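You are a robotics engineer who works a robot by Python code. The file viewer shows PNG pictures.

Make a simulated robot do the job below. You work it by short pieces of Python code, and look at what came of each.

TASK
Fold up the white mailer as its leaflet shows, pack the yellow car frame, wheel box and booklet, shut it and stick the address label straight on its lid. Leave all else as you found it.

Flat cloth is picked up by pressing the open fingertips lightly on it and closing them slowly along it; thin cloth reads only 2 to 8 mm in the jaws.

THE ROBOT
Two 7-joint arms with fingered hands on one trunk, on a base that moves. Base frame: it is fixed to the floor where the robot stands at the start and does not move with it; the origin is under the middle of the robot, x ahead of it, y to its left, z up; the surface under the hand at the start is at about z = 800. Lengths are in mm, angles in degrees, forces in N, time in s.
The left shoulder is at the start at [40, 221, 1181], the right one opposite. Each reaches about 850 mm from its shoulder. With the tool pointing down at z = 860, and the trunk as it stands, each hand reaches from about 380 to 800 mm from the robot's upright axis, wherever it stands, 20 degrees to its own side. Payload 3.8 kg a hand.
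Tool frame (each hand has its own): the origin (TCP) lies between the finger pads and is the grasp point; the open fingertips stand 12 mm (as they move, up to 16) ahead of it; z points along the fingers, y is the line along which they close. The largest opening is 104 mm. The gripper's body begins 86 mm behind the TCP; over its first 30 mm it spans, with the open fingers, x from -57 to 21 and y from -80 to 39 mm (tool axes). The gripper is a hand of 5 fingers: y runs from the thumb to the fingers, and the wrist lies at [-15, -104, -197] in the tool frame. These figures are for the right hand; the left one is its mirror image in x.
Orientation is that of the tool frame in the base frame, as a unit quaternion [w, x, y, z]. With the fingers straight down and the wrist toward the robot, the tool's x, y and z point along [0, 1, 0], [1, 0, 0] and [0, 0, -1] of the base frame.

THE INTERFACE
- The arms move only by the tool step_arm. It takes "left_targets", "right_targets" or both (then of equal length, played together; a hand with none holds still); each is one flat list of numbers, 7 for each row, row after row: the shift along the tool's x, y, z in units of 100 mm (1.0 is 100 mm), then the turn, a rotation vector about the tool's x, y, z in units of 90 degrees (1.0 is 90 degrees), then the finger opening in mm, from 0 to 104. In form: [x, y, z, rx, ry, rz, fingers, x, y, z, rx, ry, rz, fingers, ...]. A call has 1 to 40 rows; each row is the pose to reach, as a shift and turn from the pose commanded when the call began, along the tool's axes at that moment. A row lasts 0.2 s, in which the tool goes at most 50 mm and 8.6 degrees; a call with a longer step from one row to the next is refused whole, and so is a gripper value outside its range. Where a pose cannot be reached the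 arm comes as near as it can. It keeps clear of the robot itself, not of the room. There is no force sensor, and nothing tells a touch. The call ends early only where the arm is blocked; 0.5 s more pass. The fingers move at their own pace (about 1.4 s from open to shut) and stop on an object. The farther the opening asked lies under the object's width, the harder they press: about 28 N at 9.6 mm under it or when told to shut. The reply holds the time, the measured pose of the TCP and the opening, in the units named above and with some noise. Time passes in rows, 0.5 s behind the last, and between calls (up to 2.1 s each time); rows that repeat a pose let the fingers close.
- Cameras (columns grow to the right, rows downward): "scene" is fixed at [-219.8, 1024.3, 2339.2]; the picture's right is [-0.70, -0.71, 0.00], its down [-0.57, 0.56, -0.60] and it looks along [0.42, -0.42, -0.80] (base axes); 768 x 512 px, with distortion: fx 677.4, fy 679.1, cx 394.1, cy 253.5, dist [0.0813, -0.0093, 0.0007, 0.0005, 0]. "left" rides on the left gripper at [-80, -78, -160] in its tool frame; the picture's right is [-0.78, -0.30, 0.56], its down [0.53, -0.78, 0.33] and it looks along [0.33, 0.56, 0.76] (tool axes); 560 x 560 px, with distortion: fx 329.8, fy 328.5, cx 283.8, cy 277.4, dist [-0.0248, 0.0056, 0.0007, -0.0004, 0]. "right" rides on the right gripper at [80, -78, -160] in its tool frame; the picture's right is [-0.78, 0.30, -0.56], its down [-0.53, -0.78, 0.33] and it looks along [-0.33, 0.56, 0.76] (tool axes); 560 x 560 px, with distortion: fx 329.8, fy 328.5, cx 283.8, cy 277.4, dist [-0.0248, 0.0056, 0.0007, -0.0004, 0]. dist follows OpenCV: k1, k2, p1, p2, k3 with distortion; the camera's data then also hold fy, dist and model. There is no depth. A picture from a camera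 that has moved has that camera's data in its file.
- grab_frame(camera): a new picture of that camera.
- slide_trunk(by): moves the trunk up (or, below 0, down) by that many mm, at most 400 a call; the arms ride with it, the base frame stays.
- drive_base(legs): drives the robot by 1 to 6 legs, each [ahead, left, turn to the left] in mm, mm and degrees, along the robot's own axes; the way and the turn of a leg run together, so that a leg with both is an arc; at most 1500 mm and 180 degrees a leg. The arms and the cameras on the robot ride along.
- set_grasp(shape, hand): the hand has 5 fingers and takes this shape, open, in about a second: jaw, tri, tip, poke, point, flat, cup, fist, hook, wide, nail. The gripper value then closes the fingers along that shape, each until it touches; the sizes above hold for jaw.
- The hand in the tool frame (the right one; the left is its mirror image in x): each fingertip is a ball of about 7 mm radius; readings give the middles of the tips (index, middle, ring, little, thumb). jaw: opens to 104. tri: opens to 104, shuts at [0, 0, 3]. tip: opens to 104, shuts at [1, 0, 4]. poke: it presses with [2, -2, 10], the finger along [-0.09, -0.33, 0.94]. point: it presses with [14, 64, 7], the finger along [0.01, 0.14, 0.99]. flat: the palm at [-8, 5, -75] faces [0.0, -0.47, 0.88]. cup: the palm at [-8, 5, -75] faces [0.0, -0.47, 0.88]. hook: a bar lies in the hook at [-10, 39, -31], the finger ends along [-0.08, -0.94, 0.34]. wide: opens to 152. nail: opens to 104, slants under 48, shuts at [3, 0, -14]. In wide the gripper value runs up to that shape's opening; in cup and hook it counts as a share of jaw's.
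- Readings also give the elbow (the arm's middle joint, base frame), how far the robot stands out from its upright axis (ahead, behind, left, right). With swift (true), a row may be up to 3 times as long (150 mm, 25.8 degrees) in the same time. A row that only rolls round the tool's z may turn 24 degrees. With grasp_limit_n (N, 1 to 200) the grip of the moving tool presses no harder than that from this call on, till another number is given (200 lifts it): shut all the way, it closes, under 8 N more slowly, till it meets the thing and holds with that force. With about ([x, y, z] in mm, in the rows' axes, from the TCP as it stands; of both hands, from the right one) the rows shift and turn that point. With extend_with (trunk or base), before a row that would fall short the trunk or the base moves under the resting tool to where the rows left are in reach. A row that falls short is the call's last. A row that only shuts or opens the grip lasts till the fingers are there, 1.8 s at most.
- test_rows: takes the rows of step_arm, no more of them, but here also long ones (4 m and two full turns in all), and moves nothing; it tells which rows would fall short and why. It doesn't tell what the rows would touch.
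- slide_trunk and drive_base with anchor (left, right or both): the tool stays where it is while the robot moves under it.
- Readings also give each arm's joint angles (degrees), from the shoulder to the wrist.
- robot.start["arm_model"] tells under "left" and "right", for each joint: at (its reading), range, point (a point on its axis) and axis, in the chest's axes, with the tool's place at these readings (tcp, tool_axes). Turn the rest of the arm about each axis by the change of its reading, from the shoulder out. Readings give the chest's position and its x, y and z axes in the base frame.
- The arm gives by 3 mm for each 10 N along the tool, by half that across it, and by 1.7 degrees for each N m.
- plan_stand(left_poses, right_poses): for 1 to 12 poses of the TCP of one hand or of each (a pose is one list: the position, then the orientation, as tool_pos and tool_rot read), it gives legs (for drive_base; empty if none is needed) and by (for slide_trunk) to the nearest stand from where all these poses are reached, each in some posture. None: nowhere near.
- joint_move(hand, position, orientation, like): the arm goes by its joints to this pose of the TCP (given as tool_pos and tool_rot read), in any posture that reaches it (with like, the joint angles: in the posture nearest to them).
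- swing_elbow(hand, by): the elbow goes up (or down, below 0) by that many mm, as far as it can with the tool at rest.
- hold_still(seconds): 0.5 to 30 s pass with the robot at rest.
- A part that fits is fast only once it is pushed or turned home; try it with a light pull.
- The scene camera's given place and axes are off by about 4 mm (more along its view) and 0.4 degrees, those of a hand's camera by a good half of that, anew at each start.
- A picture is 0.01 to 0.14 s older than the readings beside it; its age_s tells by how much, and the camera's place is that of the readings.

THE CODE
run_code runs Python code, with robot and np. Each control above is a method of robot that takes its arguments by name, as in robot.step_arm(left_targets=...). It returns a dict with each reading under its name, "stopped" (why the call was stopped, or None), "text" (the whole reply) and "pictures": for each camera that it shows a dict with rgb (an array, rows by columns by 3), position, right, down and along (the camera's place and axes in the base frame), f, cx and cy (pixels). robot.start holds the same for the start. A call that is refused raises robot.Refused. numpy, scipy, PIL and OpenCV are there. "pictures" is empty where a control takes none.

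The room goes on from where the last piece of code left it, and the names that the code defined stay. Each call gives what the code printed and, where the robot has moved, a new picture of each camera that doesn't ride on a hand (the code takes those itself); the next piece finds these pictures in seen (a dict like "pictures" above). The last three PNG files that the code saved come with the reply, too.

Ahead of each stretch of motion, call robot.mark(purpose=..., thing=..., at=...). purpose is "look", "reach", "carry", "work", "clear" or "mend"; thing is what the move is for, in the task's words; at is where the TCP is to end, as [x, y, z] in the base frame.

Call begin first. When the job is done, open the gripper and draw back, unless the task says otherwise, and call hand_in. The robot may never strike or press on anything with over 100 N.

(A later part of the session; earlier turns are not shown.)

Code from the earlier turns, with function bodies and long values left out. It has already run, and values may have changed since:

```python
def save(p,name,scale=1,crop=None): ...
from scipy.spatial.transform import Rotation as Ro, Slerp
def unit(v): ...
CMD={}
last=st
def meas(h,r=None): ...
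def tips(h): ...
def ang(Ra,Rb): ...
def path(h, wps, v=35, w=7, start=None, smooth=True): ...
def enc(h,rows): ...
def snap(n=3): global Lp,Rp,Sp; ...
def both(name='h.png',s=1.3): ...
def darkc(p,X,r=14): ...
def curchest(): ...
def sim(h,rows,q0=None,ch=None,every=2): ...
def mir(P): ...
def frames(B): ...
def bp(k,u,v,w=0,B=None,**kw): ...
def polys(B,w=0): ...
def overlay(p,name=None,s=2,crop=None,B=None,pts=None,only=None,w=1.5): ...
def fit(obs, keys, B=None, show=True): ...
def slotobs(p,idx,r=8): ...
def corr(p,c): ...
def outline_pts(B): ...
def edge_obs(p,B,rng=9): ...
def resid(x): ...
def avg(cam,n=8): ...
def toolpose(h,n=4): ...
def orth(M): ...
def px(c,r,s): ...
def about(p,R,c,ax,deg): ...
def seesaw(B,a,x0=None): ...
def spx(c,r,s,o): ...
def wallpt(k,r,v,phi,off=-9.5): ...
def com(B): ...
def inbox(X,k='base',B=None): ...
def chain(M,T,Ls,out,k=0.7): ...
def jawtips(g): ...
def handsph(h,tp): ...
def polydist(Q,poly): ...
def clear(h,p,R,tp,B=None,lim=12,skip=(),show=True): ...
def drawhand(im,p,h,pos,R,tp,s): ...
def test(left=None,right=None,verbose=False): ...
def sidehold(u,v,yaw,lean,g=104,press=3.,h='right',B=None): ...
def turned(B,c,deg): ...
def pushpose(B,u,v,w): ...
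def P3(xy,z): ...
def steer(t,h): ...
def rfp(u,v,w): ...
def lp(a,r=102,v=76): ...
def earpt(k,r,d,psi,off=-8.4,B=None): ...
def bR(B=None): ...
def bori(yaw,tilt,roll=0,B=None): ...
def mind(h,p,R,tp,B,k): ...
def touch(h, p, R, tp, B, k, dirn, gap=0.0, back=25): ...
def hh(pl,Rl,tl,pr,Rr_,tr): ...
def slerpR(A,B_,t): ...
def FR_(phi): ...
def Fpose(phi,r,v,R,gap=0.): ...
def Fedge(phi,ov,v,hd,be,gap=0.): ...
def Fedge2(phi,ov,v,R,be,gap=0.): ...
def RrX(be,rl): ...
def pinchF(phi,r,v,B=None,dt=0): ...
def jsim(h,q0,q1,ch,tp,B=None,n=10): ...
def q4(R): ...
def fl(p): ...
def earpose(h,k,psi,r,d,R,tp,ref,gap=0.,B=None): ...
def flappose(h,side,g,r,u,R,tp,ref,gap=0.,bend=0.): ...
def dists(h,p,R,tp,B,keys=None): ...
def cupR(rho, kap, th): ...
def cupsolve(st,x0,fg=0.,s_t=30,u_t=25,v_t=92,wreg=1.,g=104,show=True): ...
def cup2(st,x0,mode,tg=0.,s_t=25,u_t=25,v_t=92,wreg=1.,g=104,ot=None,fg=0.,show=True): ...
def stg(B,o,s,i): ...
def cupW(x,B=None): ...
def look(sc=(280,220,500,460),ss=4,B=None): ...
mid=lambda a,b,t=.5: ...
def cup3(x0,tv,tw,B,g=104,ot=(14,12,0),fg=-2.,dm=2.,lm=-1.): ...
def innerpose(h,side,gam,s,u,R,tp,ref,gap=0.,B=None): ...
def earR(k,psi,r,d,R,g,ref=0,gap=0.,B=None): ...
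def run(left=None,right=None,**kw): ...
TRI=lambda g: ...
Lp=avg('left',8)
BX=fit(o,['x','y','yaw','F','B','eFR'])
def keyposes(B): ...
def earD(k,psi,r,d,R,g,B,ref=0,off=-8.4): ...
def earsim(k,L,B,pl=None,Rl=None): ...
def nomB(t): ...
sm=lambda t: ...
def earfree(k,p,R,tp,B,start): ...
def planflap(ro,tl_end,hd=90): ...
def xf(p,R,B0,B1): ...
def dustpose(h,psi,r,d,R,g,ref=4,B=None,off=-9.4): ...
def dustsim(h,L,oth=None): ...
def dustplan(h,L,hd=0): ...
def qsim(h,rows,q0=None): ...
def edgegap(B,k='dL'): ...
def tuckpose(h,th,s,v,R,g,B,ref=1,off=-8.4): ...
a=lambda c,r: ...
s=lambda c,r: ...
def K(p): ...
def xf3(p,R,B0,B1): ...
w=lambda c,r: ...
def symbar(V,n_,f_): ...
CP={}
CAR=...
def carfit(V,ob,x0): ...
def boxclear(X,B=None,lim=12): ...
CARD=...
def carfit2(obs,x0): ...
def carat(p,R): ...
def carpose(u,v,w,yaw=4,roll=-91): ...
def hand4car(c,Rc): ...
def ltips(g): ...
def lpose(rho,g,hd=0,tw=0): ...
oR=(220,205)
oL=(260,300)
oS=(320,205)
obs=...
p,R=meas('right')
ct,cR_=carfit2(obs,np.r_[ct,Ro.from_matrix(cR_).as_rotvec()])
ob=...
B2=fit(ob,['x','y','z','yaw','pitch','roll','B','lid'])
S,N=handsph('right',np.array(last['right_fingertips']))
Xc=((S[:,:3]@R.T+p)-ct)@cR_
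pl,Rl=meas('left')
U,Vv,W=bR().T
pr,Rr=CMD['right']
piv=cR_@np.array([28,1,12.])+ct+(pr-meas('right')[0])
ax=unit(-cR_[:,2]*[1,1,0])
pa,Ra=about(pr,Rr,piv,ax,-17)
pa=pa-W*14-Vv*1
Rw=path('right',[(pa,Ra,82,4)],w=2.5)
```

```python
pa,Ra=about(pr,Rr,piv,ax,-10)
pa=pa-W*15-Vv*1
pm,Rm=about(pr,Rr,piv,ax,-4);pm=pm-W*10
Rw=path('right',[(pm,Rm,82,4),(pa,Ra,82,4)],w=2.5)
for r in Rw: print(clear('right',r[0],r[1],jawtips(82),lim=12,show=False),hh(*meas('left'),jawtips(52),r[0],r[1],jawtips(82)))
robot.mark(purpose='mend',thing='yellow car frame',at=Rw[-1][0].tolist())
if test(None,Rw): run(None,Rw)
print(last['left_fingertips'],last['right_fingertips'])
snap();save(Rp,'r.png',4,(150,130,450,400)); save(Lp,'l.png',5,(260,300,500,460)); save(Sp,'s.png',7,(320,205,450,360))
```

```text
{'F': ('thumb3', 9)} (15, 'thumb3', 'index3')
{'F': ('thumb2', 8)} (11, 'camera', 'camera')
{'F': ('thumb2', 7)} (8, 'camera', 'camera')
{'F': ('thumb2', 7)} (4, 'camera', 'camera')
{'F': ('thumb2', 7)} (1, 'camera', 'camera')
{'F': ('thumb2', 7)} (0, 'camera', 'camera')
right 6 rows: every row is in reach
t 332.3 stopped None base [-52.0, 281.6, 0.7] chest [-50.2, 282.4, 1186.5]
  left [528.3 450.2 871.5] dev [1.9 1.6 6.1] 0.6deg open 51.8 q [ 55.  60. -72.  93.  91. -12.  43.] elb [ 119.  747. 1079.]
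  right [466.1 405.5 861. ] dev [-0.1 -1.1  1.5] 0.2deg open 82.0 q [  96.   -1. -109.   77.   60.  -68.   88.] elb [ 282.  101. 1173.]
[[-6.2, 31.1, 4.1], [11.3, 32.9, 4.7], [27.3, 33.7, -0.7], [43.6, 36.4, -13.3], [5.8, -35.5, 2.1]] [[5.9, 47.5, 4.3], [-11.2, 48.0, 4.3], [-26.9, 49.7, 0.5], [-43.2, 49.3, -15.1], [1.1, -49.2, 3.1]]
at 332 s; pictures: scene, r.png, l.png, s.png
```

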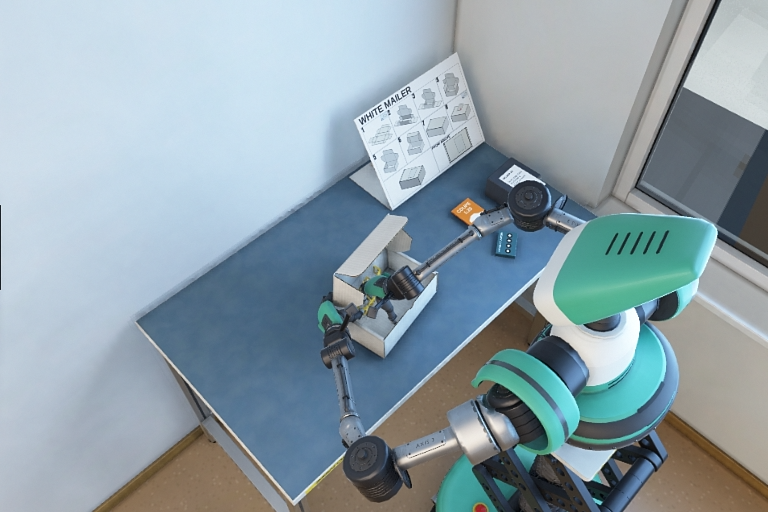

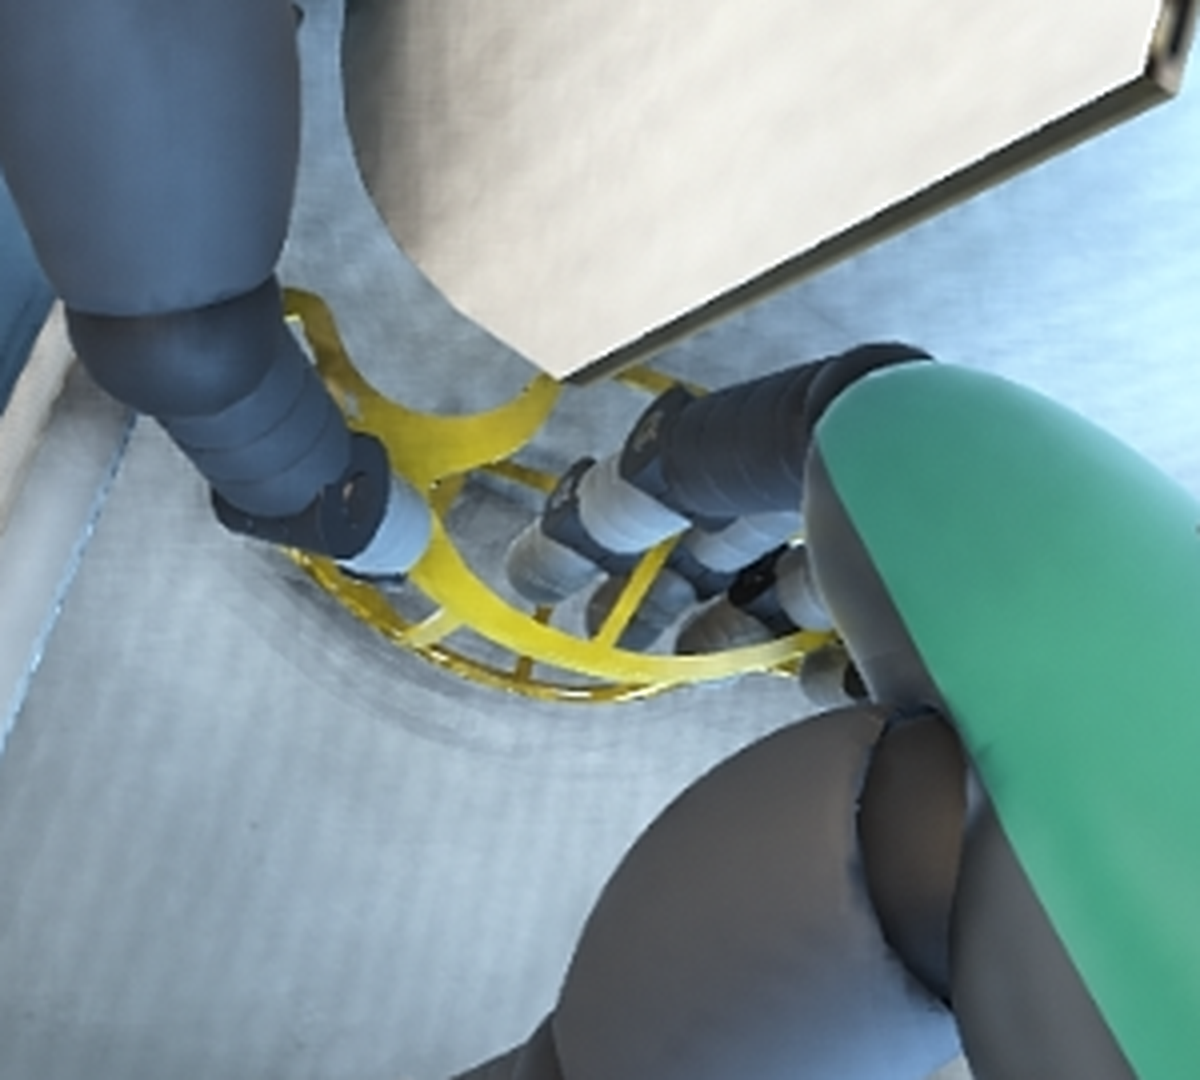

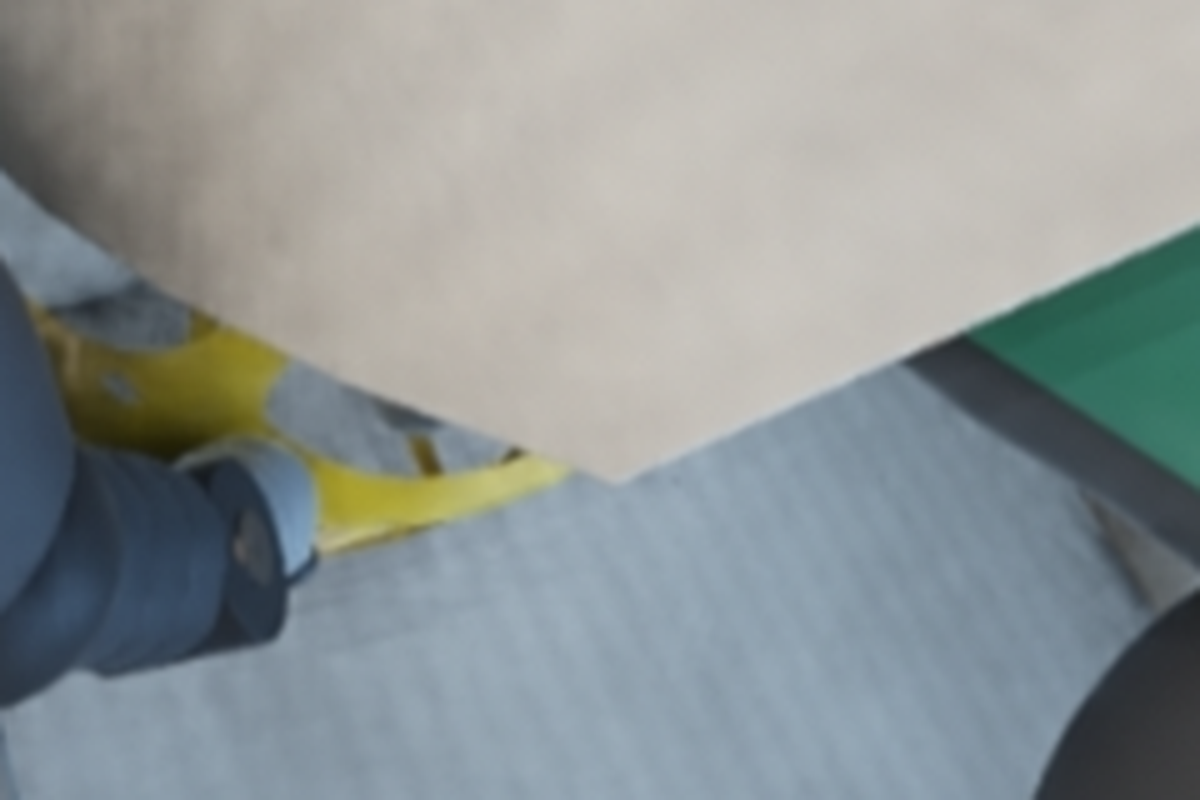

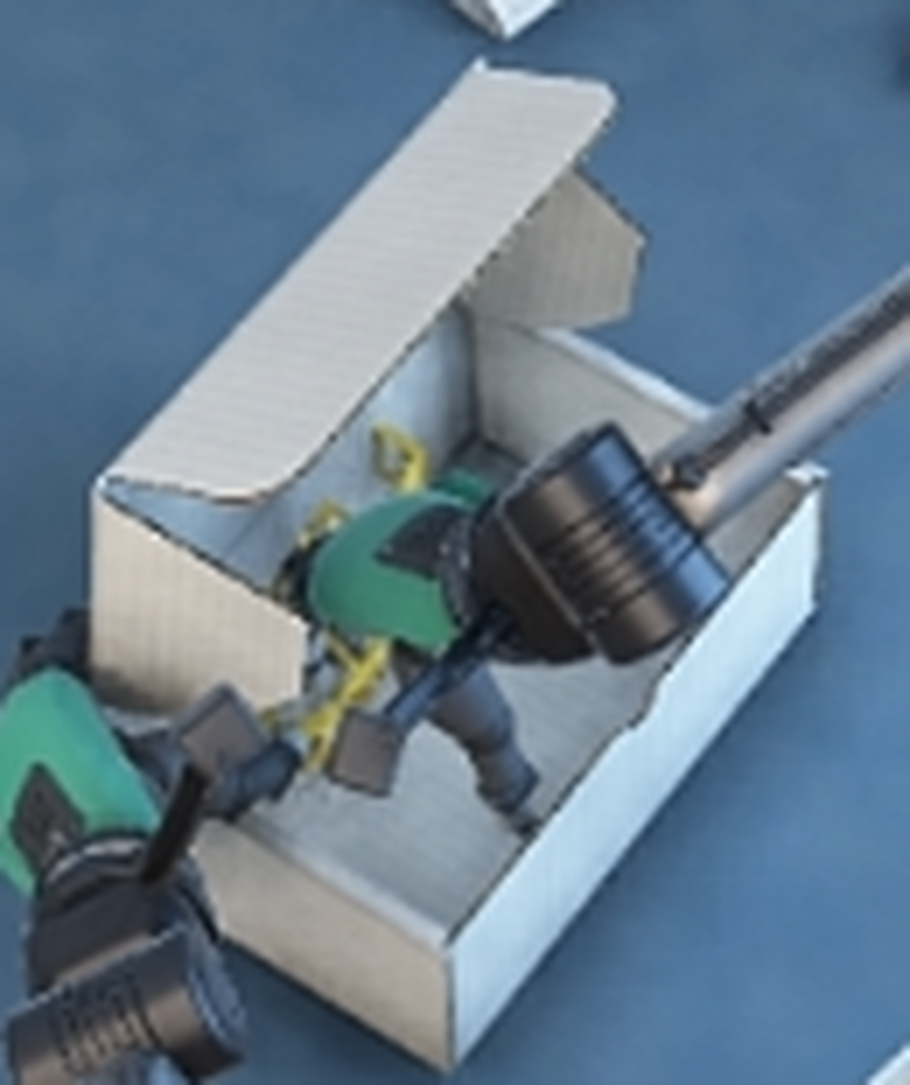

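```python
oR=(150,130);oL=(260,300);oS=(320,205)
CP['noseF']=np.array([30,-76,4.]);CP['tailF']=np.array([29,73,4.])
obs=[(Rp,'BtopF',spx(598,650,4,oR)),(Rp,'Btop',spx(522,684,4,oR)),(Rp,'rrF',spx(455,612,4,oR)),(Rp,'rrN',spx(408,641,4,oR)),(Rp,'sillRF',spx(565,350,4,oR)),
(Lp,'Btop',spx(440,485,5,oL)),(Sp,'noseF',spx(380,430,7,oS))]
p,R=meas('right')
ct,cR_=carfit2(obs,np.r_[ct,Ro.from_matrix(cR_).as_rotvec()])
ob=[(Sp,'oL',(-81,124),spx(450,1072,7,oS)),(Sp,'oL',(-81,212),spx(448,945,7,oS)),(Sp,'lid',(322,112),spx(102,482,7,oS)),(Sp,'lid',(322,-112),spx(478,62,7,oS)),(Sp,'oR',(-81,-212),spx(825,470,7,oS)),(Sp,'oR',(-81,-124),spx(815,607,7,oS)),(Sp,'base',(78,-116,1.4),spx(478,440,7,oS))]
B2=fit(ob,['x','y','yaw','lid'])
print('car axes in box',(bR(B2).T@cR_).round(2).tolist(),inbox(ct,B=B2),inbox(p,B=B2))
print(inbox(CAR@cR_.T+ct,B=B2).round().tolist())
print('tips in car',(tips('right')-ct)@cR_, 'left thumb',(tips('left')[4]-ct)@cR_)
S,N=handsph('right',np.array(last['right_fingertips']))
Xc=((S[:,:3]@R.T+p)-ct)@cR_
for n_,x,r in zip(N,Xc,S[:,3]):
    if n_[:-1] in('index','middle','ring','little') and 10<x[0]<36: print(n_,x,r.round(1))
pl,Rl=meas('left');clear('left',pl,Rl,np.array(last['left_fingertips'])*[-1,1,1],B2,lim=10,skip=('dL',));clear('right',p,R,last['right_fingertips'],B2,lim=10,skip=('dL',))
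overlay(Rp,'r.png',2,None,B2,pts=CAR@cR_.T+ct);overlay(Lp,'l.png',2,None,B2,pts=CAR@cR_.T+ct)
```

```text
res [ 0.8 -0.   1.3 -1.3 -0.  -1.  -0.6 -0.5 -0.6  1.4  0.   1.4  0.1  0.1]
{'x': 481.6, 'y': 364.6, 'yaw': 10.9, 'lid': 9.5} res [ 0.1  0.5 -0.1  1.5 -0.1 -0.2  0.6 -0.5  0.4  0.6  0.2 -0.5 -1.1 -1.8]
car axes in box [[-0.18, -0.06, -0.98], [0.25, 0.96, -0.11], [0.95, -0.27, -0.15]] [67.9 28.  52.6] [-7.5 43.1 59.7]
[[76.0, -18.0, 34.0], [72.0, 45.0, 16.0], [65.0, 90.0, 5.0], [74.0, -53.0, 44.0], [57.0, -55.0, 40.0], [49.0, 86.0, 3.0], [25.0, 22.0, 23.0], [29.0, 3.0, 29.0], [28.0, 42.0, 18.0], [65.0, -3.0, 93.0], [61.0, 61.0, 75.0], [54.0, 105.0, 60.0], [63.0, -38.0, 101.0], [46.0, -40.0, 99.0], [39.0, 100.0, 58.0], [17.0, 33.0, 65.0], [21.0, 14.0, 71.0], [20.0, 53.0, 60.0]]
tips in car [[  7.1  14.6  26.4]
 [  3.7  -1.6  30.4]
 [  3.8 -17.8  32. ]
 [ 15.4 -37.1  32.8]
 [ 35.8  29.  117.7]] left thumb [31.1 47.1 33.4]
index2 [34.8  6.8 14.7] 8.5
index2 [28.3  8.3 16. ] 8.2
index2 [21.8  9.7 17.3] 8.0
index3 [21.8  9.7 17.3] 7.5
index3 [16.9 11.3 20.3] 7.3
index3 [12.  13.  23.4] 7.2
middle2 [ 35.1 -12.6  13.4] 8.8
middle2 [ 28.8 -10.8  15.2] 8.5
middle2 [22.5 -9.1 16.9] 8.2
middle2 [16.2 -7.3 18.7] 8.0
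middle3 [16.2 -7.3 18.7] 7.5
middle3 [12.  -5.4 22.6] 7.3
ring2 [ 35.9 -29.5  17.3] 8.8
ring2 [ 29.5 -27.6  18.6] 8.5
ring2 [ 23.2 -25.7  19.9] 8.2
ring2 [ 16.9 -23.8  21.2] 8.0
ring3 [ 16.9 -23.8  21.2] 7.5
ring3 [ 12.5 -21.8  24.8] 7.3
little2 [ 34.7 -43.3  28.3] 8.2
little2 [ 29.2 -41.9  28.1] 8.0
little3 [ 29.2 -41.9  28.1] 7.5
little3 [ 24.6 -40.3  29.7] 7.3
little3 [ 20.  -38.7  31.3] 7.2
little3 [ 15.4 -37.1  32.8] 7.0
{'B': ('index3', 1), 'lid': ('index1', 7), 'eBL': ('thumb2', 10), 'oL': ('thenar', 4), 'sL': ('thumb2', -1), 'iL': ('thumb2', -1)}
{}
at 332 s; pictures: r.png, l.png
```

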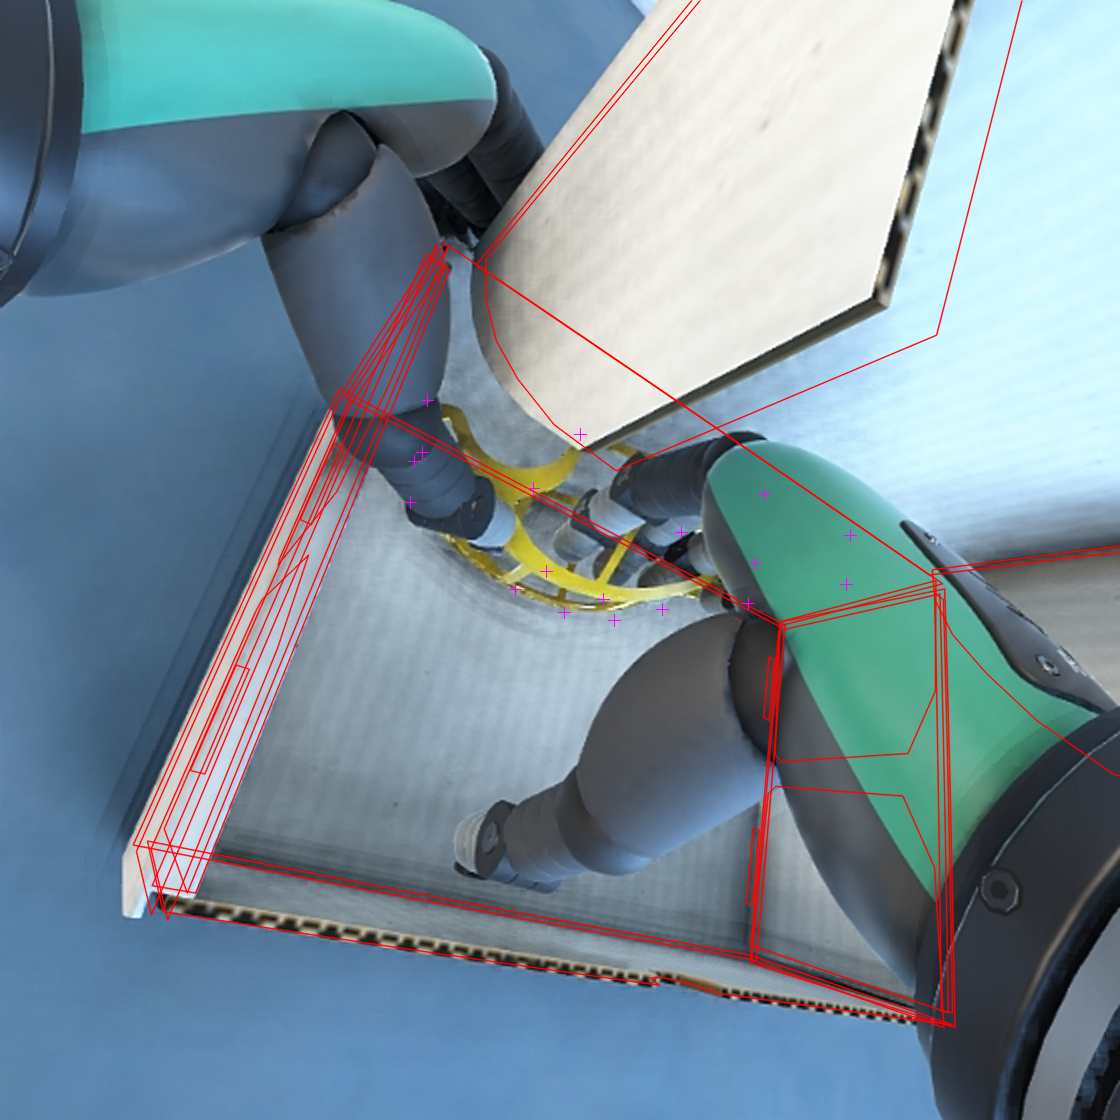

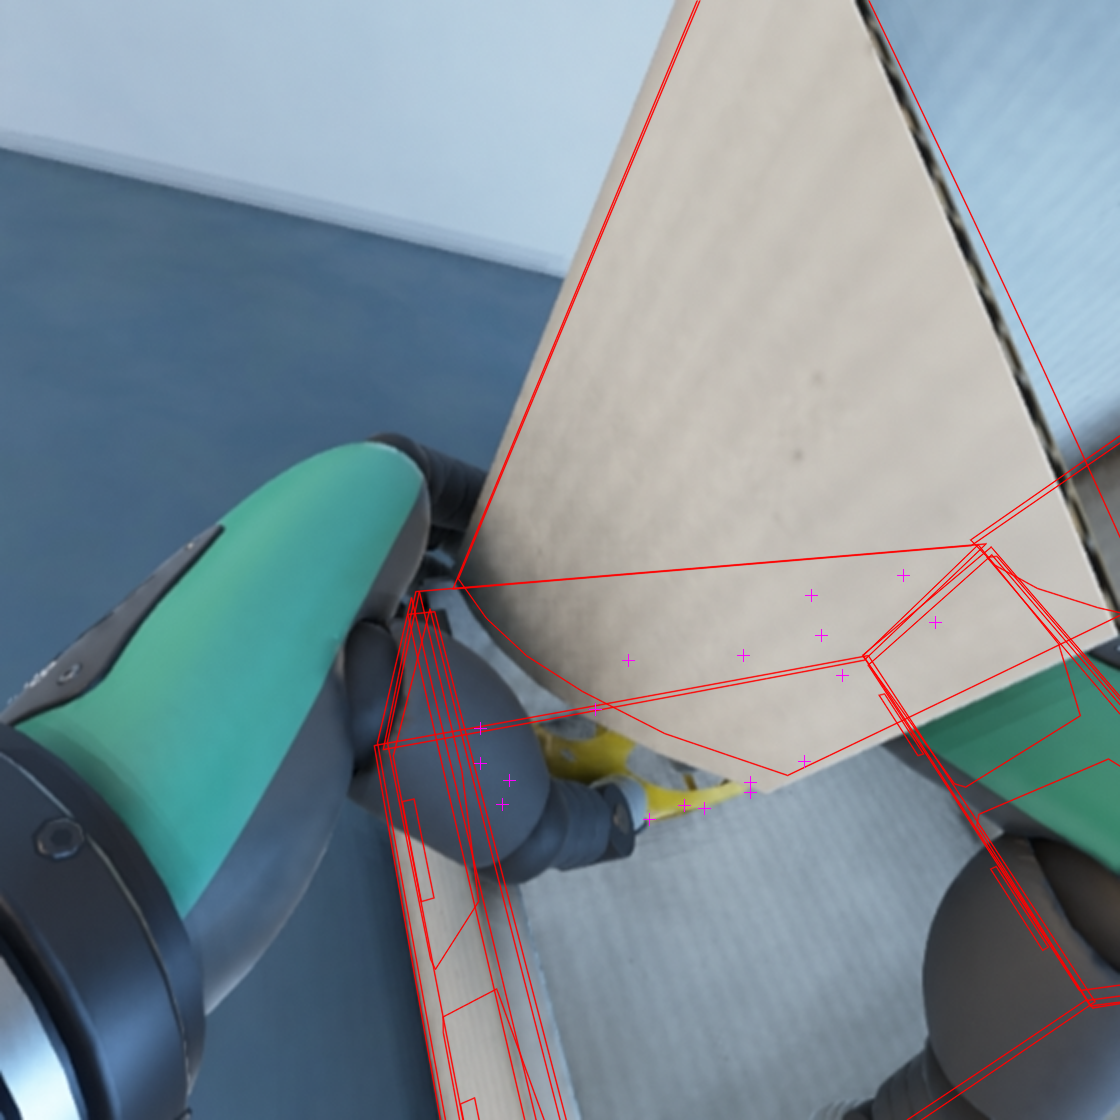

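```python
BX.update(B2);BX['dL']=100
U,Vv,W=bR().T
p,R=meas('right');carT=(R.T@(ct-p),R.T@cR_)
tpr=np.array(last['right_fingertips'])
for v0 in (24,30):
    c1,Rc1=carpose(62,v0,32.5,yaw=3,roll=-90)
    pr1,Rr1=hand4car(c1,Rc1)
    print('right',inbox(pr1),(bR().T@Rr1).round(2).tolist(),clear('right',pr1,Rr1,tpr,lim=12,show=False))
    PP=Rc1@np.array([28.5,33,22])+c1;print(inbox(PP))
    for rho in (38,44,50):
      for g in (52,70):
        for tw in (0,):
            pl_,Rl_=lpose(rho,g,0,tw);pl_=pl_-W*2
            print(' ',rho,g,inbox(pl_).round(),clear('left',pl_,Rl_,jawtips(g),lim=9,skip=('eBL','eFL','iL'),show=False),hh(pl_,Rl_,jawtips(g),pr1,Rr1,tpr))
```

```text
right [-10.1  37.6  56.5] [[0.21, 0.94, -0.25], [0.96, -0.15, 0.24], [0.19, -0.3, -0.94]] {'tuck': ('camera', 12)}
[38.3 55.8 61. ]
  38 52 [72. 58. 68.] {'B': ('palm', 6), 'lid': ('palm', -4), 'dL': ('thenar', -15), 'oL': ('palm', 5), 'sL': ('palm', 7)} (7, 'camera', 'camera')
  38 70 [81. 58. 68.] {'lid': ('palm', -1), 'dL': ('thenar', -17), 'oL': ('palm', 8)} (10, 'thumb3', 'index2')
  44 52 [72. 58. 68.] {'B': ('palm', 8), 'lid': ('palm', -10), 'dL': ('thenar', -18), 'oL': ('palm', 7)} (-11, 'camera', 'camera')
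  44 70 [81. 58. 68.] {'lid': ('palm', -7), 'dL': ('thenar', -17)} (-7, 'camera', 'camera')
  50 52 [72. 57. 68.] {'lid': ('palm', -16), 'tuck': ('camera', 6), 'dL': ('palm', -16)} (-27, 'camera', 'camera')
  50 70 [81. 57. 68.] {'lid': ('palm', -14), 'tuck': ('camera', 1), 'dL': ('thenar', -15)} (-20, 'camera', 'camera')
right [-10.1  43.6  56.5] [[0.21, 0.94, -0.25], [0.96, -0.15, 0.24], [0.19, -0.3, -0.94]] {}
[38.3 61.8 61. ]
  38 52 [72. 64. 68.] {'lid': ('palm', 1), 'dL': ('thenar', -12), 'sL': ('thenar', 6)} (7, 'camera', 'camera')
  38 70 [81. 64. 68.] {'lid': ('palm', 4), 'dL': ('thenar', -14), 'sL': ('thenar', 7)} (10, 'thumb3', 'index2')
  44 52 [72. 64. 68.] {'lid': ('palm', -4), 'dL': ('thenar', -18)} (-11, 'camera', 'camera')
  44 70 [81. 64. 68.] {'lid': ('palm', -1), 'dL': ('thenar', -18)} (-7, 'camera', 'camera')
  50 52 [72. 63. 68.] {'lid': ('palm', -12), 'tuck': ('camera', 6), 'dL': ('thenar', -17)} (-27, 'camera', 'camera')
  50 70 [81. 63. 68.] {'lid': ('palm', -8), 'tuck': ('camera', 2), 'dL': ('thenar', -16)} (-20, 'camera', 'camera')
at 332 s; pictures: none, as the robot has not moved
```

```python
for roll in (-95,-101):
    c1,Rc1=carpose(62,29,32.5 if roll>-96 else 34,yaw=3,roll=roll)
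    pr1,Rr1=hand4car(c1,Rc1)
    print('right',inbox(pr1),(bR().T@Rr1).round(2).tolist(),clear('right',pr1,Rr1,tpr,lim=12,show=False),boxclear(CARD@Rc1.T+c1,lim=15))
    PP=Rc1@np.array([28,33,24])+c1;print(inbox(PP))
    for rho in (38,42):
      for g in (56,70):
        for hd in (0,-8,-15):
            pl_,Rl_=lpose(rho,g,hd,0);pl_=pl_-W*2
            print(' ',rho,g,hd,inbox(pl_).round(),clear('left',pl_,Rl_,jawtips(g),lim=9,skip=('eBL','eFL','iL'),show=False),hh(pl_,Rl_,jawtips(g),pr1,Rr1,tpr))
```

```text
right [-11.9  42.5  50.2] [[0.19, 0.97, -0.17], [0.96, -0.15, 0.25], [0.21, -0.21, -0.95]] {'F': ('thumb2', 10)} {'base': -1, 'B': 11, 'iL': 14}
[34.  60.6 58.3]
  38 56 0 [69. 63. 65.] {'B': ('palm', 8), 'lid': ('palm', -1), 'dL': ('thenar', -10), 'oL': ('palm', 7), 'sL': ('thenar', 4)} (10, 'thumb3', 'index2')
  38 56 -8 [69. 58. 65.] {'B': ('palm', 6), 'lid': ('palm', -4), 'dL': ('thenar', -13), 'oL': ('palm', 5), 'sL': ('thenar', 4)} (10, 'thumb3', 'index2')
  38 56 -15 [69. 53. 65.] {'B': ('palm', 5), 'lid': ('palm', -5), 'dL': ('thenar', -16), 'oL': ('palm', 6), 'sL': ('thenar', 4)} (10, 'thumb3', 'index2')
  38 70 0 [76. 63. 65.] {'lid': ('palm', 2), 'dL': ('thenar', -13), 'oL': ('thenar', 8), 'sL': ('thenar', 5)} (10, 'thumb3', 'index2')
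  38 70 -8 [76. 57. 65.] {'B': ('palm', 8), 'lid': ('palm', -1), 'dL': ('thenar', -15), 'oL': ('palm', 8), 'sL': ('thenar', 5)} (10, 'thumb3', 'index2')
  38 70 -15 [75. 52. 65.] {'B': ('palm', 8), 'lid': ('palm', -2), 'dL': ('thenar', -17), 'oL': ('palm', 8), 'sL': ('thenar', 5)} (10, 'thumb3', 'index2')
  42 56 0 [69. 63. 65.] {'lid': ('palm', -5), 'dL': ('thenar', -13), 'oL': ('palm', 7), 'sL': ('thenar', 9)} (3, 'camera', 'camera')
  42 56 -8 [69. 58. 65.] {'B': ('palm', 7), 'lid': ('palm', -8), 'dL': ('thenar', -17), 'oL': ('palm', 7), 'sL': ('thenar', 8)} (10, 'thumb3', 'index2')
  42 56 -15 [69. 53. 65.] {'B': ('palm', 7), 'lid': ('palm', -9), 'dL': ('thenar', -18), 'oL': ('palm', 8), 'sL': ('thenar', 9)} (10, 'thumb3', 'index2')
  42 70 0 [76. 63. 65.] {'lid': ('palm', -2), 'dL': ('thenar', -17), 'sL': ('thenar', 9)} (8, 'camera', 'camera')
  42 70 -8 [76. 57. 65.] {'lid': ('palm', -5), 'dL': ('thenar', -18)} (10, 'thumb3', 'index2')
  42 70 -15 [75. 51. 65.] {'lid': ('palm', -6), 'dL': ('thenar', -16)} (10, 'thumb3', 'index2')
right [-13.4  42.5  44. ] [[0.17, 0.98, -0.07], [0.96, -0.15, 0.25], [0.24, -0.11, -0.97]] {'F': ('thumb2', 5)} {'base': -1, 'B': 8, 'iL': 14}
[31.4 60.4 56.9]
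  38 56 0 [67. 62. 64.] {'B': ('palm', 7), 'lid': ('palm', -2), 'dL': ('thenar', -8), 'oL': ('palm', 5), 'sL': ('thenar', 3)} (10, 'thumb3', 'index2')
  38 56 -8 [67. 58. 64.] {'B': ('palm', 4), 'lid': ('palm', -5), 'dL': ('thenar', -11), 'oL': ('palm', 4), 'sL': ('thenar', 3)} (10, 'thumb3', 'index2')
  38 56 -15 [66. 53. 64.] {'B': ('palm', 3), 'lid': ('palm', -6), 'dL': ('thenar', -15), 'oL': ('palm', 4), 'sL': ('thenar', 3)} (10, 'thumb3', 'index2')
  38 70 0 [74. 62. 64.] {'B': ('palm', 8), 'lid': ('palm', 1), 'dL': ('thenar', -11), 'oL': ('thenar', 7), 'sL': ('thenar', 3)} (10, 'thumb3', 'index2')
  38 70 -8 [74. 57. 64.] {'B': ('palm', 7), 'lid': ('palm', -2), 'dL': ('thenar', -15), 'oL': ('palm', 6), 'sL': ('thenar', 4)} (10, 'thumb3', 'index2')
  38 70 -15 [73. 51. 64.] {'B': ('palm', 6), 'lid': ('palm', -4), 'dL': ('thenar', -17), 'oL': ('palm', 6), 'sL': ('thenar', 4)} (10, 'thumb3', 'index2')
  42 56 0 [67. 62. 64.] {'B': ('ring1', 8), 'lid': ('palm', -6), 'dL': ('thenar', -11), 'oL': ('palm', 6), 'sL': ('palm', 7)} (10, 'thumb3', 'index2')
  42 56 -8 [67. 57. 64.] {'B': ('palm', 5), 'lid': ('palm', -9), 'dL': ('thenar', -15), 'oL': ('palm', 5), 'sL': ('palm', 6)} (10, 'thumb3', 'index2')
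  42 56 -15 [66. 53. 64.] {'B': ('palm', 5), 'lid': ('palm', -10), 'dL': ('thenar', -18), 'oL': ('palm', 6), 'sL': ('thenar', 7)} (10, 'thumb3', 'index2')
  42 70 0 [74. 62. 64.] {'lid': ('palm', -3), 'dL': ('thenar', -15), 'oL': ('palm', 8), 'sL': ('thenar', 8)} (10, 'thumb3', 'index2')
  42 70 -8 [74. 56. 64.] {'B': ('palm', 8), 'lid': ('palm', -6), 'dL': ('thenar', -18), 'oL': ('palm', 7), 'sL': ('thenar', 8)} (10, 'thumb3', 'index2')
  42 70 -15 [73. 51. 64.] {'B': ('palm', 8), 'lid': ('palm', -7), 'dL': ('thenar', -17), 'oL': ('palm', 8), 'sL': ('thenar', 8)} (10, 'thumb3', 'index2')
at 332 s; pictures: none, as the robot has not moved
```

```python
c1,Rc1=carpose(62,31,33,yaw=3,roll=-94)
pr1,Rr1=hand4car(c1,Rc1)
PP=Rc1@np.array([28.5,33,23])+c1
gL=60
pL,RL=lpose(40,gL,0,0)
pl,Rl=CMD['left'];pr,Rr=CMD['right']
L=path('left',[(pl+W*17,Rl,gL,6),(pL+W*9,RL,gL,4)],w=2)
Rw=[(pr,Rr,82)]*2+path('right',[(pr1,Rr1,82,3)],w=3)
n=max(len(L),len(Rw));Rw+= [Rw[-1]]*(n-len(Rw));L+=[L[-1]]*(n-len(L))
for a_,b_ in zip(L,Rw):
    X=(CARD@carT[1].T+carT[0])@b_[1].T+b_[0]
    S,N=handsph('left',jawtips(a_[2]));Y=S[:,:3]@a_[1].T+a_[0]
    dc=(np.linalg.norm(Y[:,None]-X[None],axis=2)-S[:,3:4]).min()
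    print(inbox(a_[0]).round(),clear('left',a_[0],a_[1],jawtips(a_[2]),lim=5,skip=('dL','eBL','eFL','iL'),show=False),hh(a_[0],a_[1],jawtips(a_[2]),b_[0],b_[1],tpr),round(dc),boxclear(X,lim=6),clear('right',b_[0],b_[1],tpr,lim=6,show=False))
ok=test(L,Rw)
```

```text
[60. 74. 70.] {'oL': ('thenar', 5), 'sL': ('thumb2', 2)} (-2, 'camera', 'camera') 4 {'base': 0, 'B': 4} {}
[60. 74. 76.] {'B': ('index3', 5)} (0, 'camera', 'camera') 9 {'base': 0, 'B': 4} {}
[60. 74. 81.] {'B': ('index3', 5)} (1, 'camera', 'camera') 13 {'base': 0, 'B': 5} {}
[63. 71. 80.] {} (1, 'camera', 'camera') 12 {'base': 0} {}
[66. 69. 79.] {'lid': ('palm', 5)} (1, 'camera', 'camera') 12 {'base': 0} {}
[70. 67. 78.] {'lid': ('palm', 3)} (2, 'camera', 'camera') 13 {'base': 0} {}
[73. 65. 77.] {'lid': ('palm', 1)} (3, 'camera', 'camera') 14 {'base': 1} {}
[73. 65. 77.] {'lid': ('palm', 1)} (7, 'camera', 'camera') 15 {'base': -1} {}
left 8 rows: every row is in reach
right 8 rows: every row is in reach
at 332 s; pictures: scene
```

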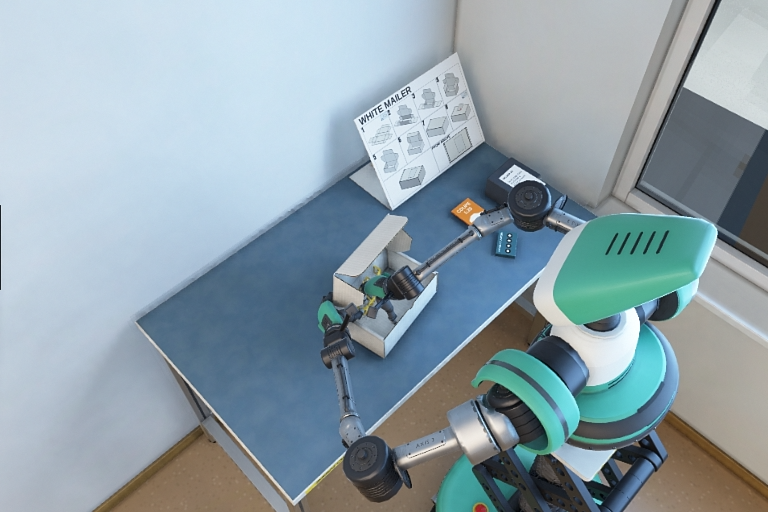

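```python
Rw=Rw[1:]+[Rw[-1]]
robot.mark(purpose='mend',thing='yellow car frame',at=L[-1][0].tolist())
run(L,Rw)
print(last['left_fingertips'],last['right_fingertips'])
snap(5);save(Rp,'r.png',4,(150,130,450,400)); save(Lp,'l.png',5,(260,300,500,460)); save(Sp,'s.png',7,(320,205,450,360))
```

```text
t 334.5 stopped None base [-52.0, 281.6, 0.7] chest [-48.8, 283.3, 1186.8]
  left [539.6 441.4 879.3] dev [-1.1 -0.4  0.5] 0.2deg open 59.5 q [ 57.  58. -71.  95.  68. -18.  64.] elb [ 130.  740. 1076.]
  right [462.3 405.3 855.5] dev [ 0.5 -0.8  2.2] 0.2deg open 82.1 q [  92.    8. -105.   79.   66.  -58.   85.] elb [ 284.   54. 1153.]
[[-6.3, 36.4, 3.9], [11.3, 37.0, 3.8], [27.8, 36.8, 0.3], [42.7, 39.4, -12.0], [0.1, -37.5, 2.8]] [[5.9, 47.5, 4.3], [-11.2, 48.0, 4.3], [-28.5, 48.8, -0.5], [-43.7, 47.9, -14.9], [1.1, -49.2, 3.1]]
at 335 s; pictures: scene, r.png, l.png, s.png
```

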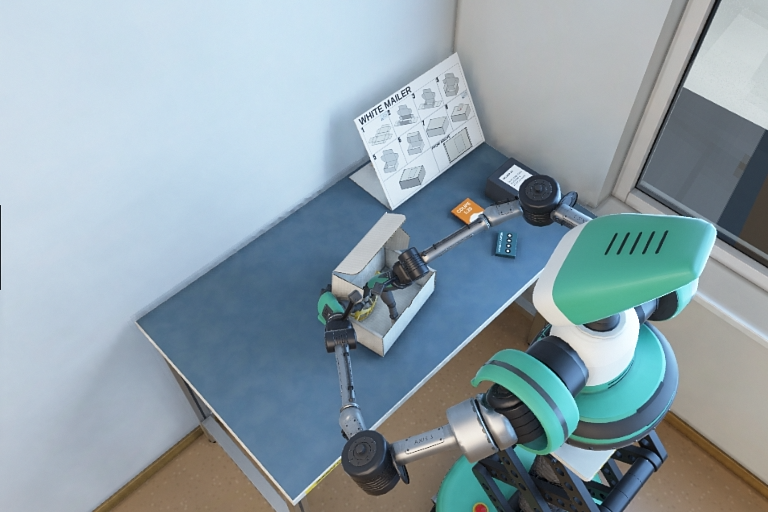

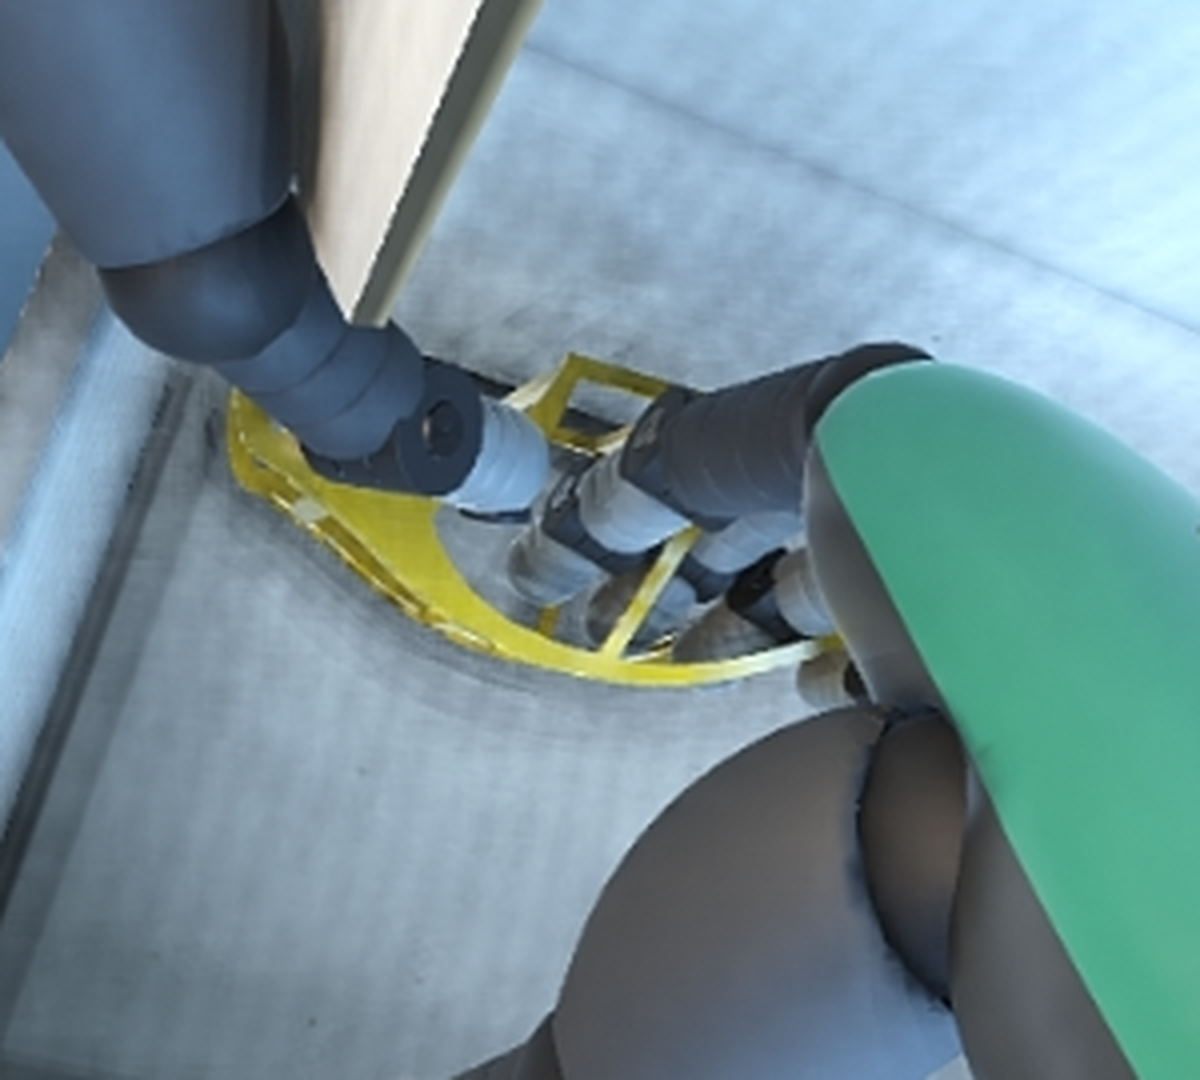

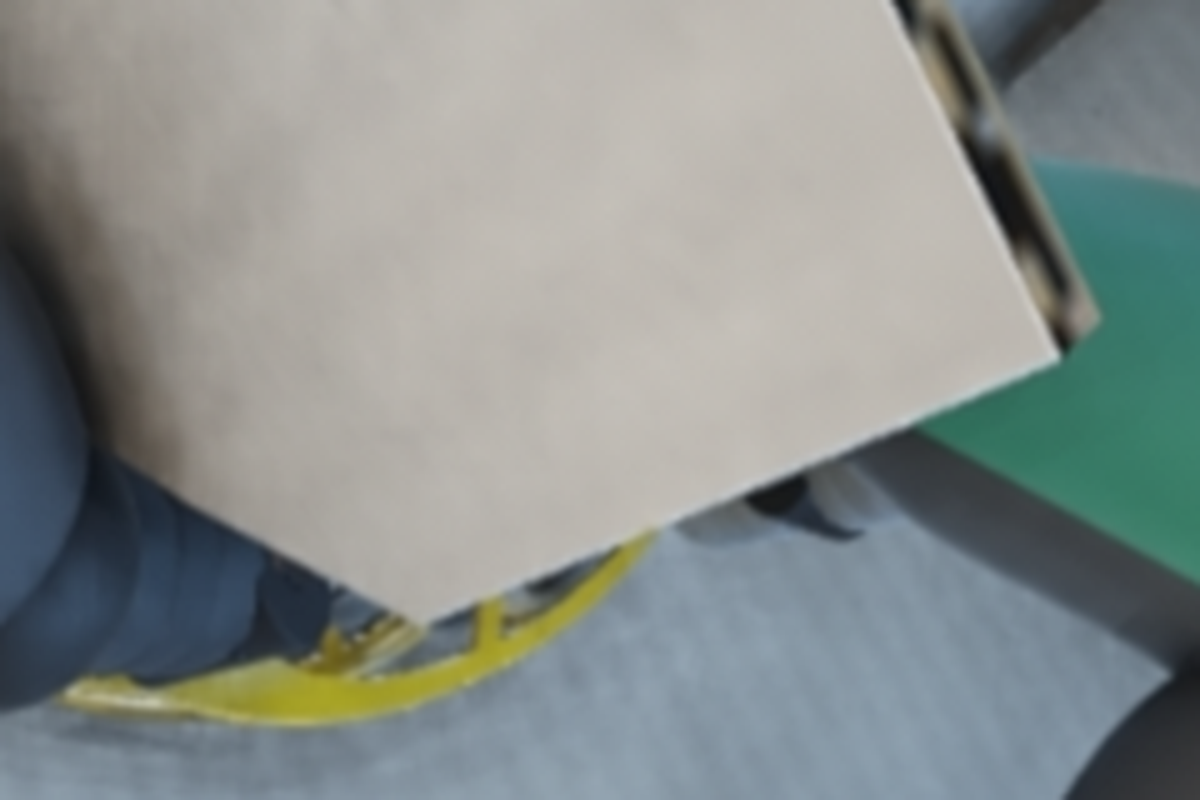

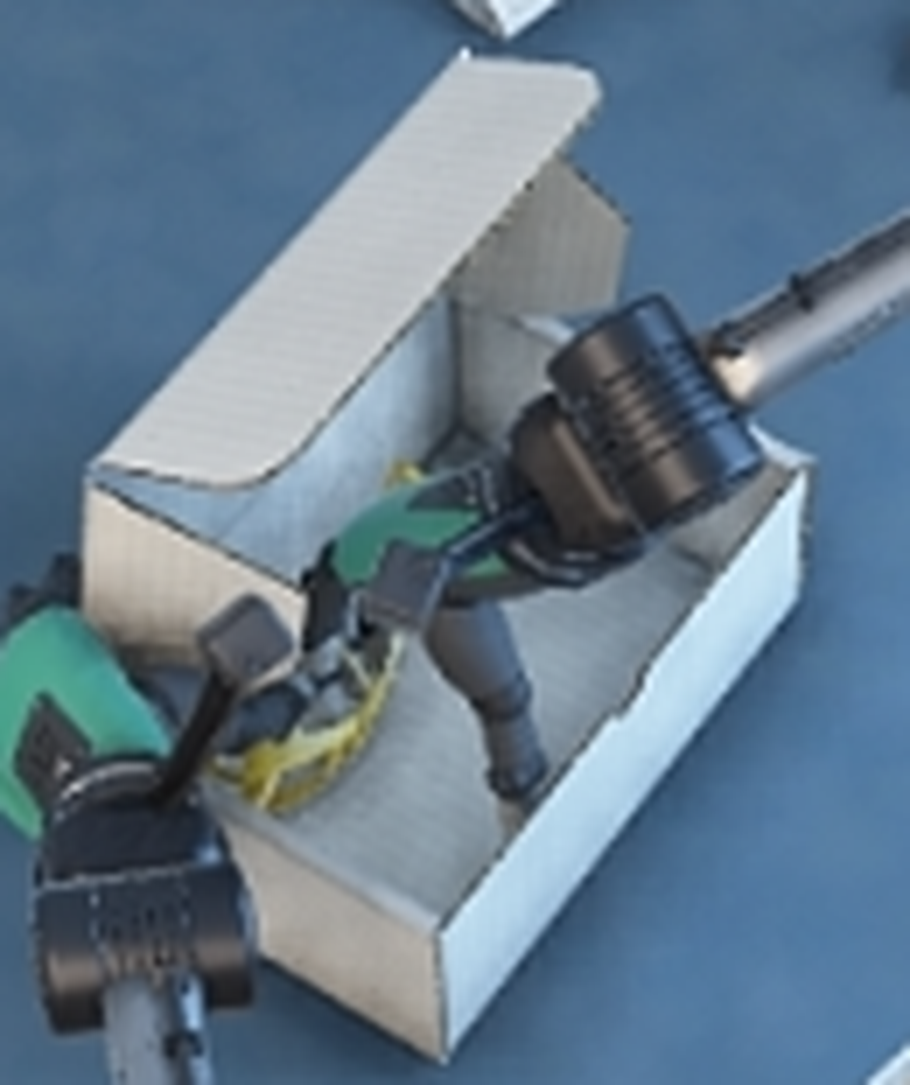

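```python
oR=(150,130);oL=(260,300);oS=(320,205)
obs=[(Rp,'BtopF',spx(606,660,4,oR)),(Rp,'Btop',spx(542,640,4,oR)),(Rp,'rrF',spx(470,636,4,oR)),(Rp,'bootF',spx(316,505,4,oR)),(Rp,'bootN',spx(298,520,4,oR)),(Rp,'sillRF',spx(573,358,4,oR)),
(Lp,'BtopF',spx(487,655,5,oL)),(Lp,'Btop',spx(335,660,5,oL)),(Sp,'noseF',spx(395,467,7,oS))]
p,R=meas('right')
ct,cR_=carfit2(obs,np.r_[c1,Ro.from_matrix(Rc1).as_rotvec()])
ob=[(Sp,'oL',(-81,124),spx(445,1064,7,oS)),(Sp,'oL',(-81,212),spx(442,937,7,oS)),(Sp,'lid',(322,112),spx(92,470,7,oS)),(Sp,'lid',(322,-112),spx(466,52,7,oS)),(Sp,'oR',(-81,-212),spx(812,462,7,oS)),(Sp,'oR',(-81,-124),spx(803,600,7,oS)),(Sp,'base',(78,-116,1.4),spx(462,430,7,oS))]
B2=fit(ob,['x','y','yaw','lid'])
print('car axes in box',(bR(B2).T@cR_).round(2).tolist(),inbox(ct,B=B2),inbox(p,B=B2))
print(inbox(CAR@cR_.T+ct,B=B2).round().tolist())
print('tips in car',(tips('right')-ct)@cR_, 'left thumb',(tips('left')[4]-ct)@cR_, 'up in car',W@cR_)
pl,Rl=meas('left');clear('left',pl,Rl,np.array(last['left_fingertips'])*[-1,1,1],B2,lim=20,skip=('dL',));clear('right',p,R,last['right_fingertips'],B2,lim=10,skip=('dL',))
```

```text
res [ 2.7  0.6  1.1  1.7 -1.3 -2.   0.1 -0.  -0.9 -0.8 -0.8  1.2 -0.   0.3 -1.1 -0.3 -0.3 -0.7]
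{'x': 486.8, 'y': 364.6, 'yaw': 11.4, 'lid': 9.3} res [-0.2  0.3 -0.3  1.3 -0.2  0.3  0.2 -0.4  0.6  0.2  0.3 -0.9 -0.5 -1.4]
car axes in box [[-0.26, -0.12, -0.96], [-0.03, 0.99, -0.12], [0.96, -0.01, -0.26]] [58.7 34.3 47.5] [-16.   44.8  54.2]
[[72.0, -5.0, 18.0], [64.0, 61.0, 17.0], [53.0, 107.0, 18.0], [72.0, -41.0, 18.0], [55.0, -43.0, 12.0], [38.0, 102.0, 14.0], [19.0, 34.0, 14.0], [23.0, 15.0, 15.0], [20.0, 54.0, 15.0], [55.0, -6.0, 78.0], [47.0, 59.0, 77.0], [38.0, 106.0, 74.0], [56.0, -42.0, 76.0], [39.0, -45.0, 72.0], [23.0, 101.0, 70.0], [7.0, 33.0, 56.0], [12.0, 13.0, 57.0], [9.0, 53.0, 57.0]]
tips in car [[  0.4  13.4  28.2]
 [ -2.   -2.5  34. ]
 [ -0.4 -20.   37.7]
 [ 10.7 -37.8  38.2]
 [ 46.4  34.6 110.6]] left thumb [34.5 32.  17.1] up in car [ 1.  -0.  -0.3]
{'B': ('index3', 11), 'lid': ('palm', -1), 'eBL': ('ring1', 14), 'oL': ('ring1', 14), 'sL': ('palm', 17), 'iL': ('thenar', 17)}
{'F': ('thumb2', 6)}
at 335 s; pictures: none, as the robot has not moved
```

```python
BX.update(B2);U,Vv,W=bR().T
pl,Rl=CMD['left']
L=path('left',[(pl-W*10-U*1,Rl,gL,3)])
robot.mark(purpose='mend',thing='yellow car frame',at=L[-1][0].tolist())
run(L,None)
print(last['left_fingertips'],last['right_fingertips'])
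snap(5);save(Rp,'r.png',4,(150,130,450,400)); save(Lp,'l.png',5,(260,300,500,460))
```

```text
t 335.9 stopped None base [-52.0, 281.6, 0.7] chest [-49.0, 283.3, 1186.8]
  left [538.4 443.1 870.2] dev [-1.3  1.5  1.4] 0.2deg open 59.5 q [ 56.  58. -71.  94.  68. -17.  64.] elb [ 131.  740. 1074.]
  right [462.2 405.1 855.4] dev [ 0.4 -1.   2.1] 0.2deg open 82.1 q [  92.    8. -105.   79.   66.  -58.   85.] elb [ 284.   54. 1153.]
[[-6.3, 36.4, 3.9], [11.3, 37.0, 3.8], [27.8, 36.8, 0.3], [42.7, 39.4, -12.0], [-0.6, -38.5, 3.5]] [[5.9, 47.5, 4.3], [-11.2, 48.0, 4.3], [-27.2, 48.4, -0.4], [-44.5, 48.7, -15.2], [1.1, -49.2, 3.1]]
at 336 s; pictures: scene, r.png, l.png
```

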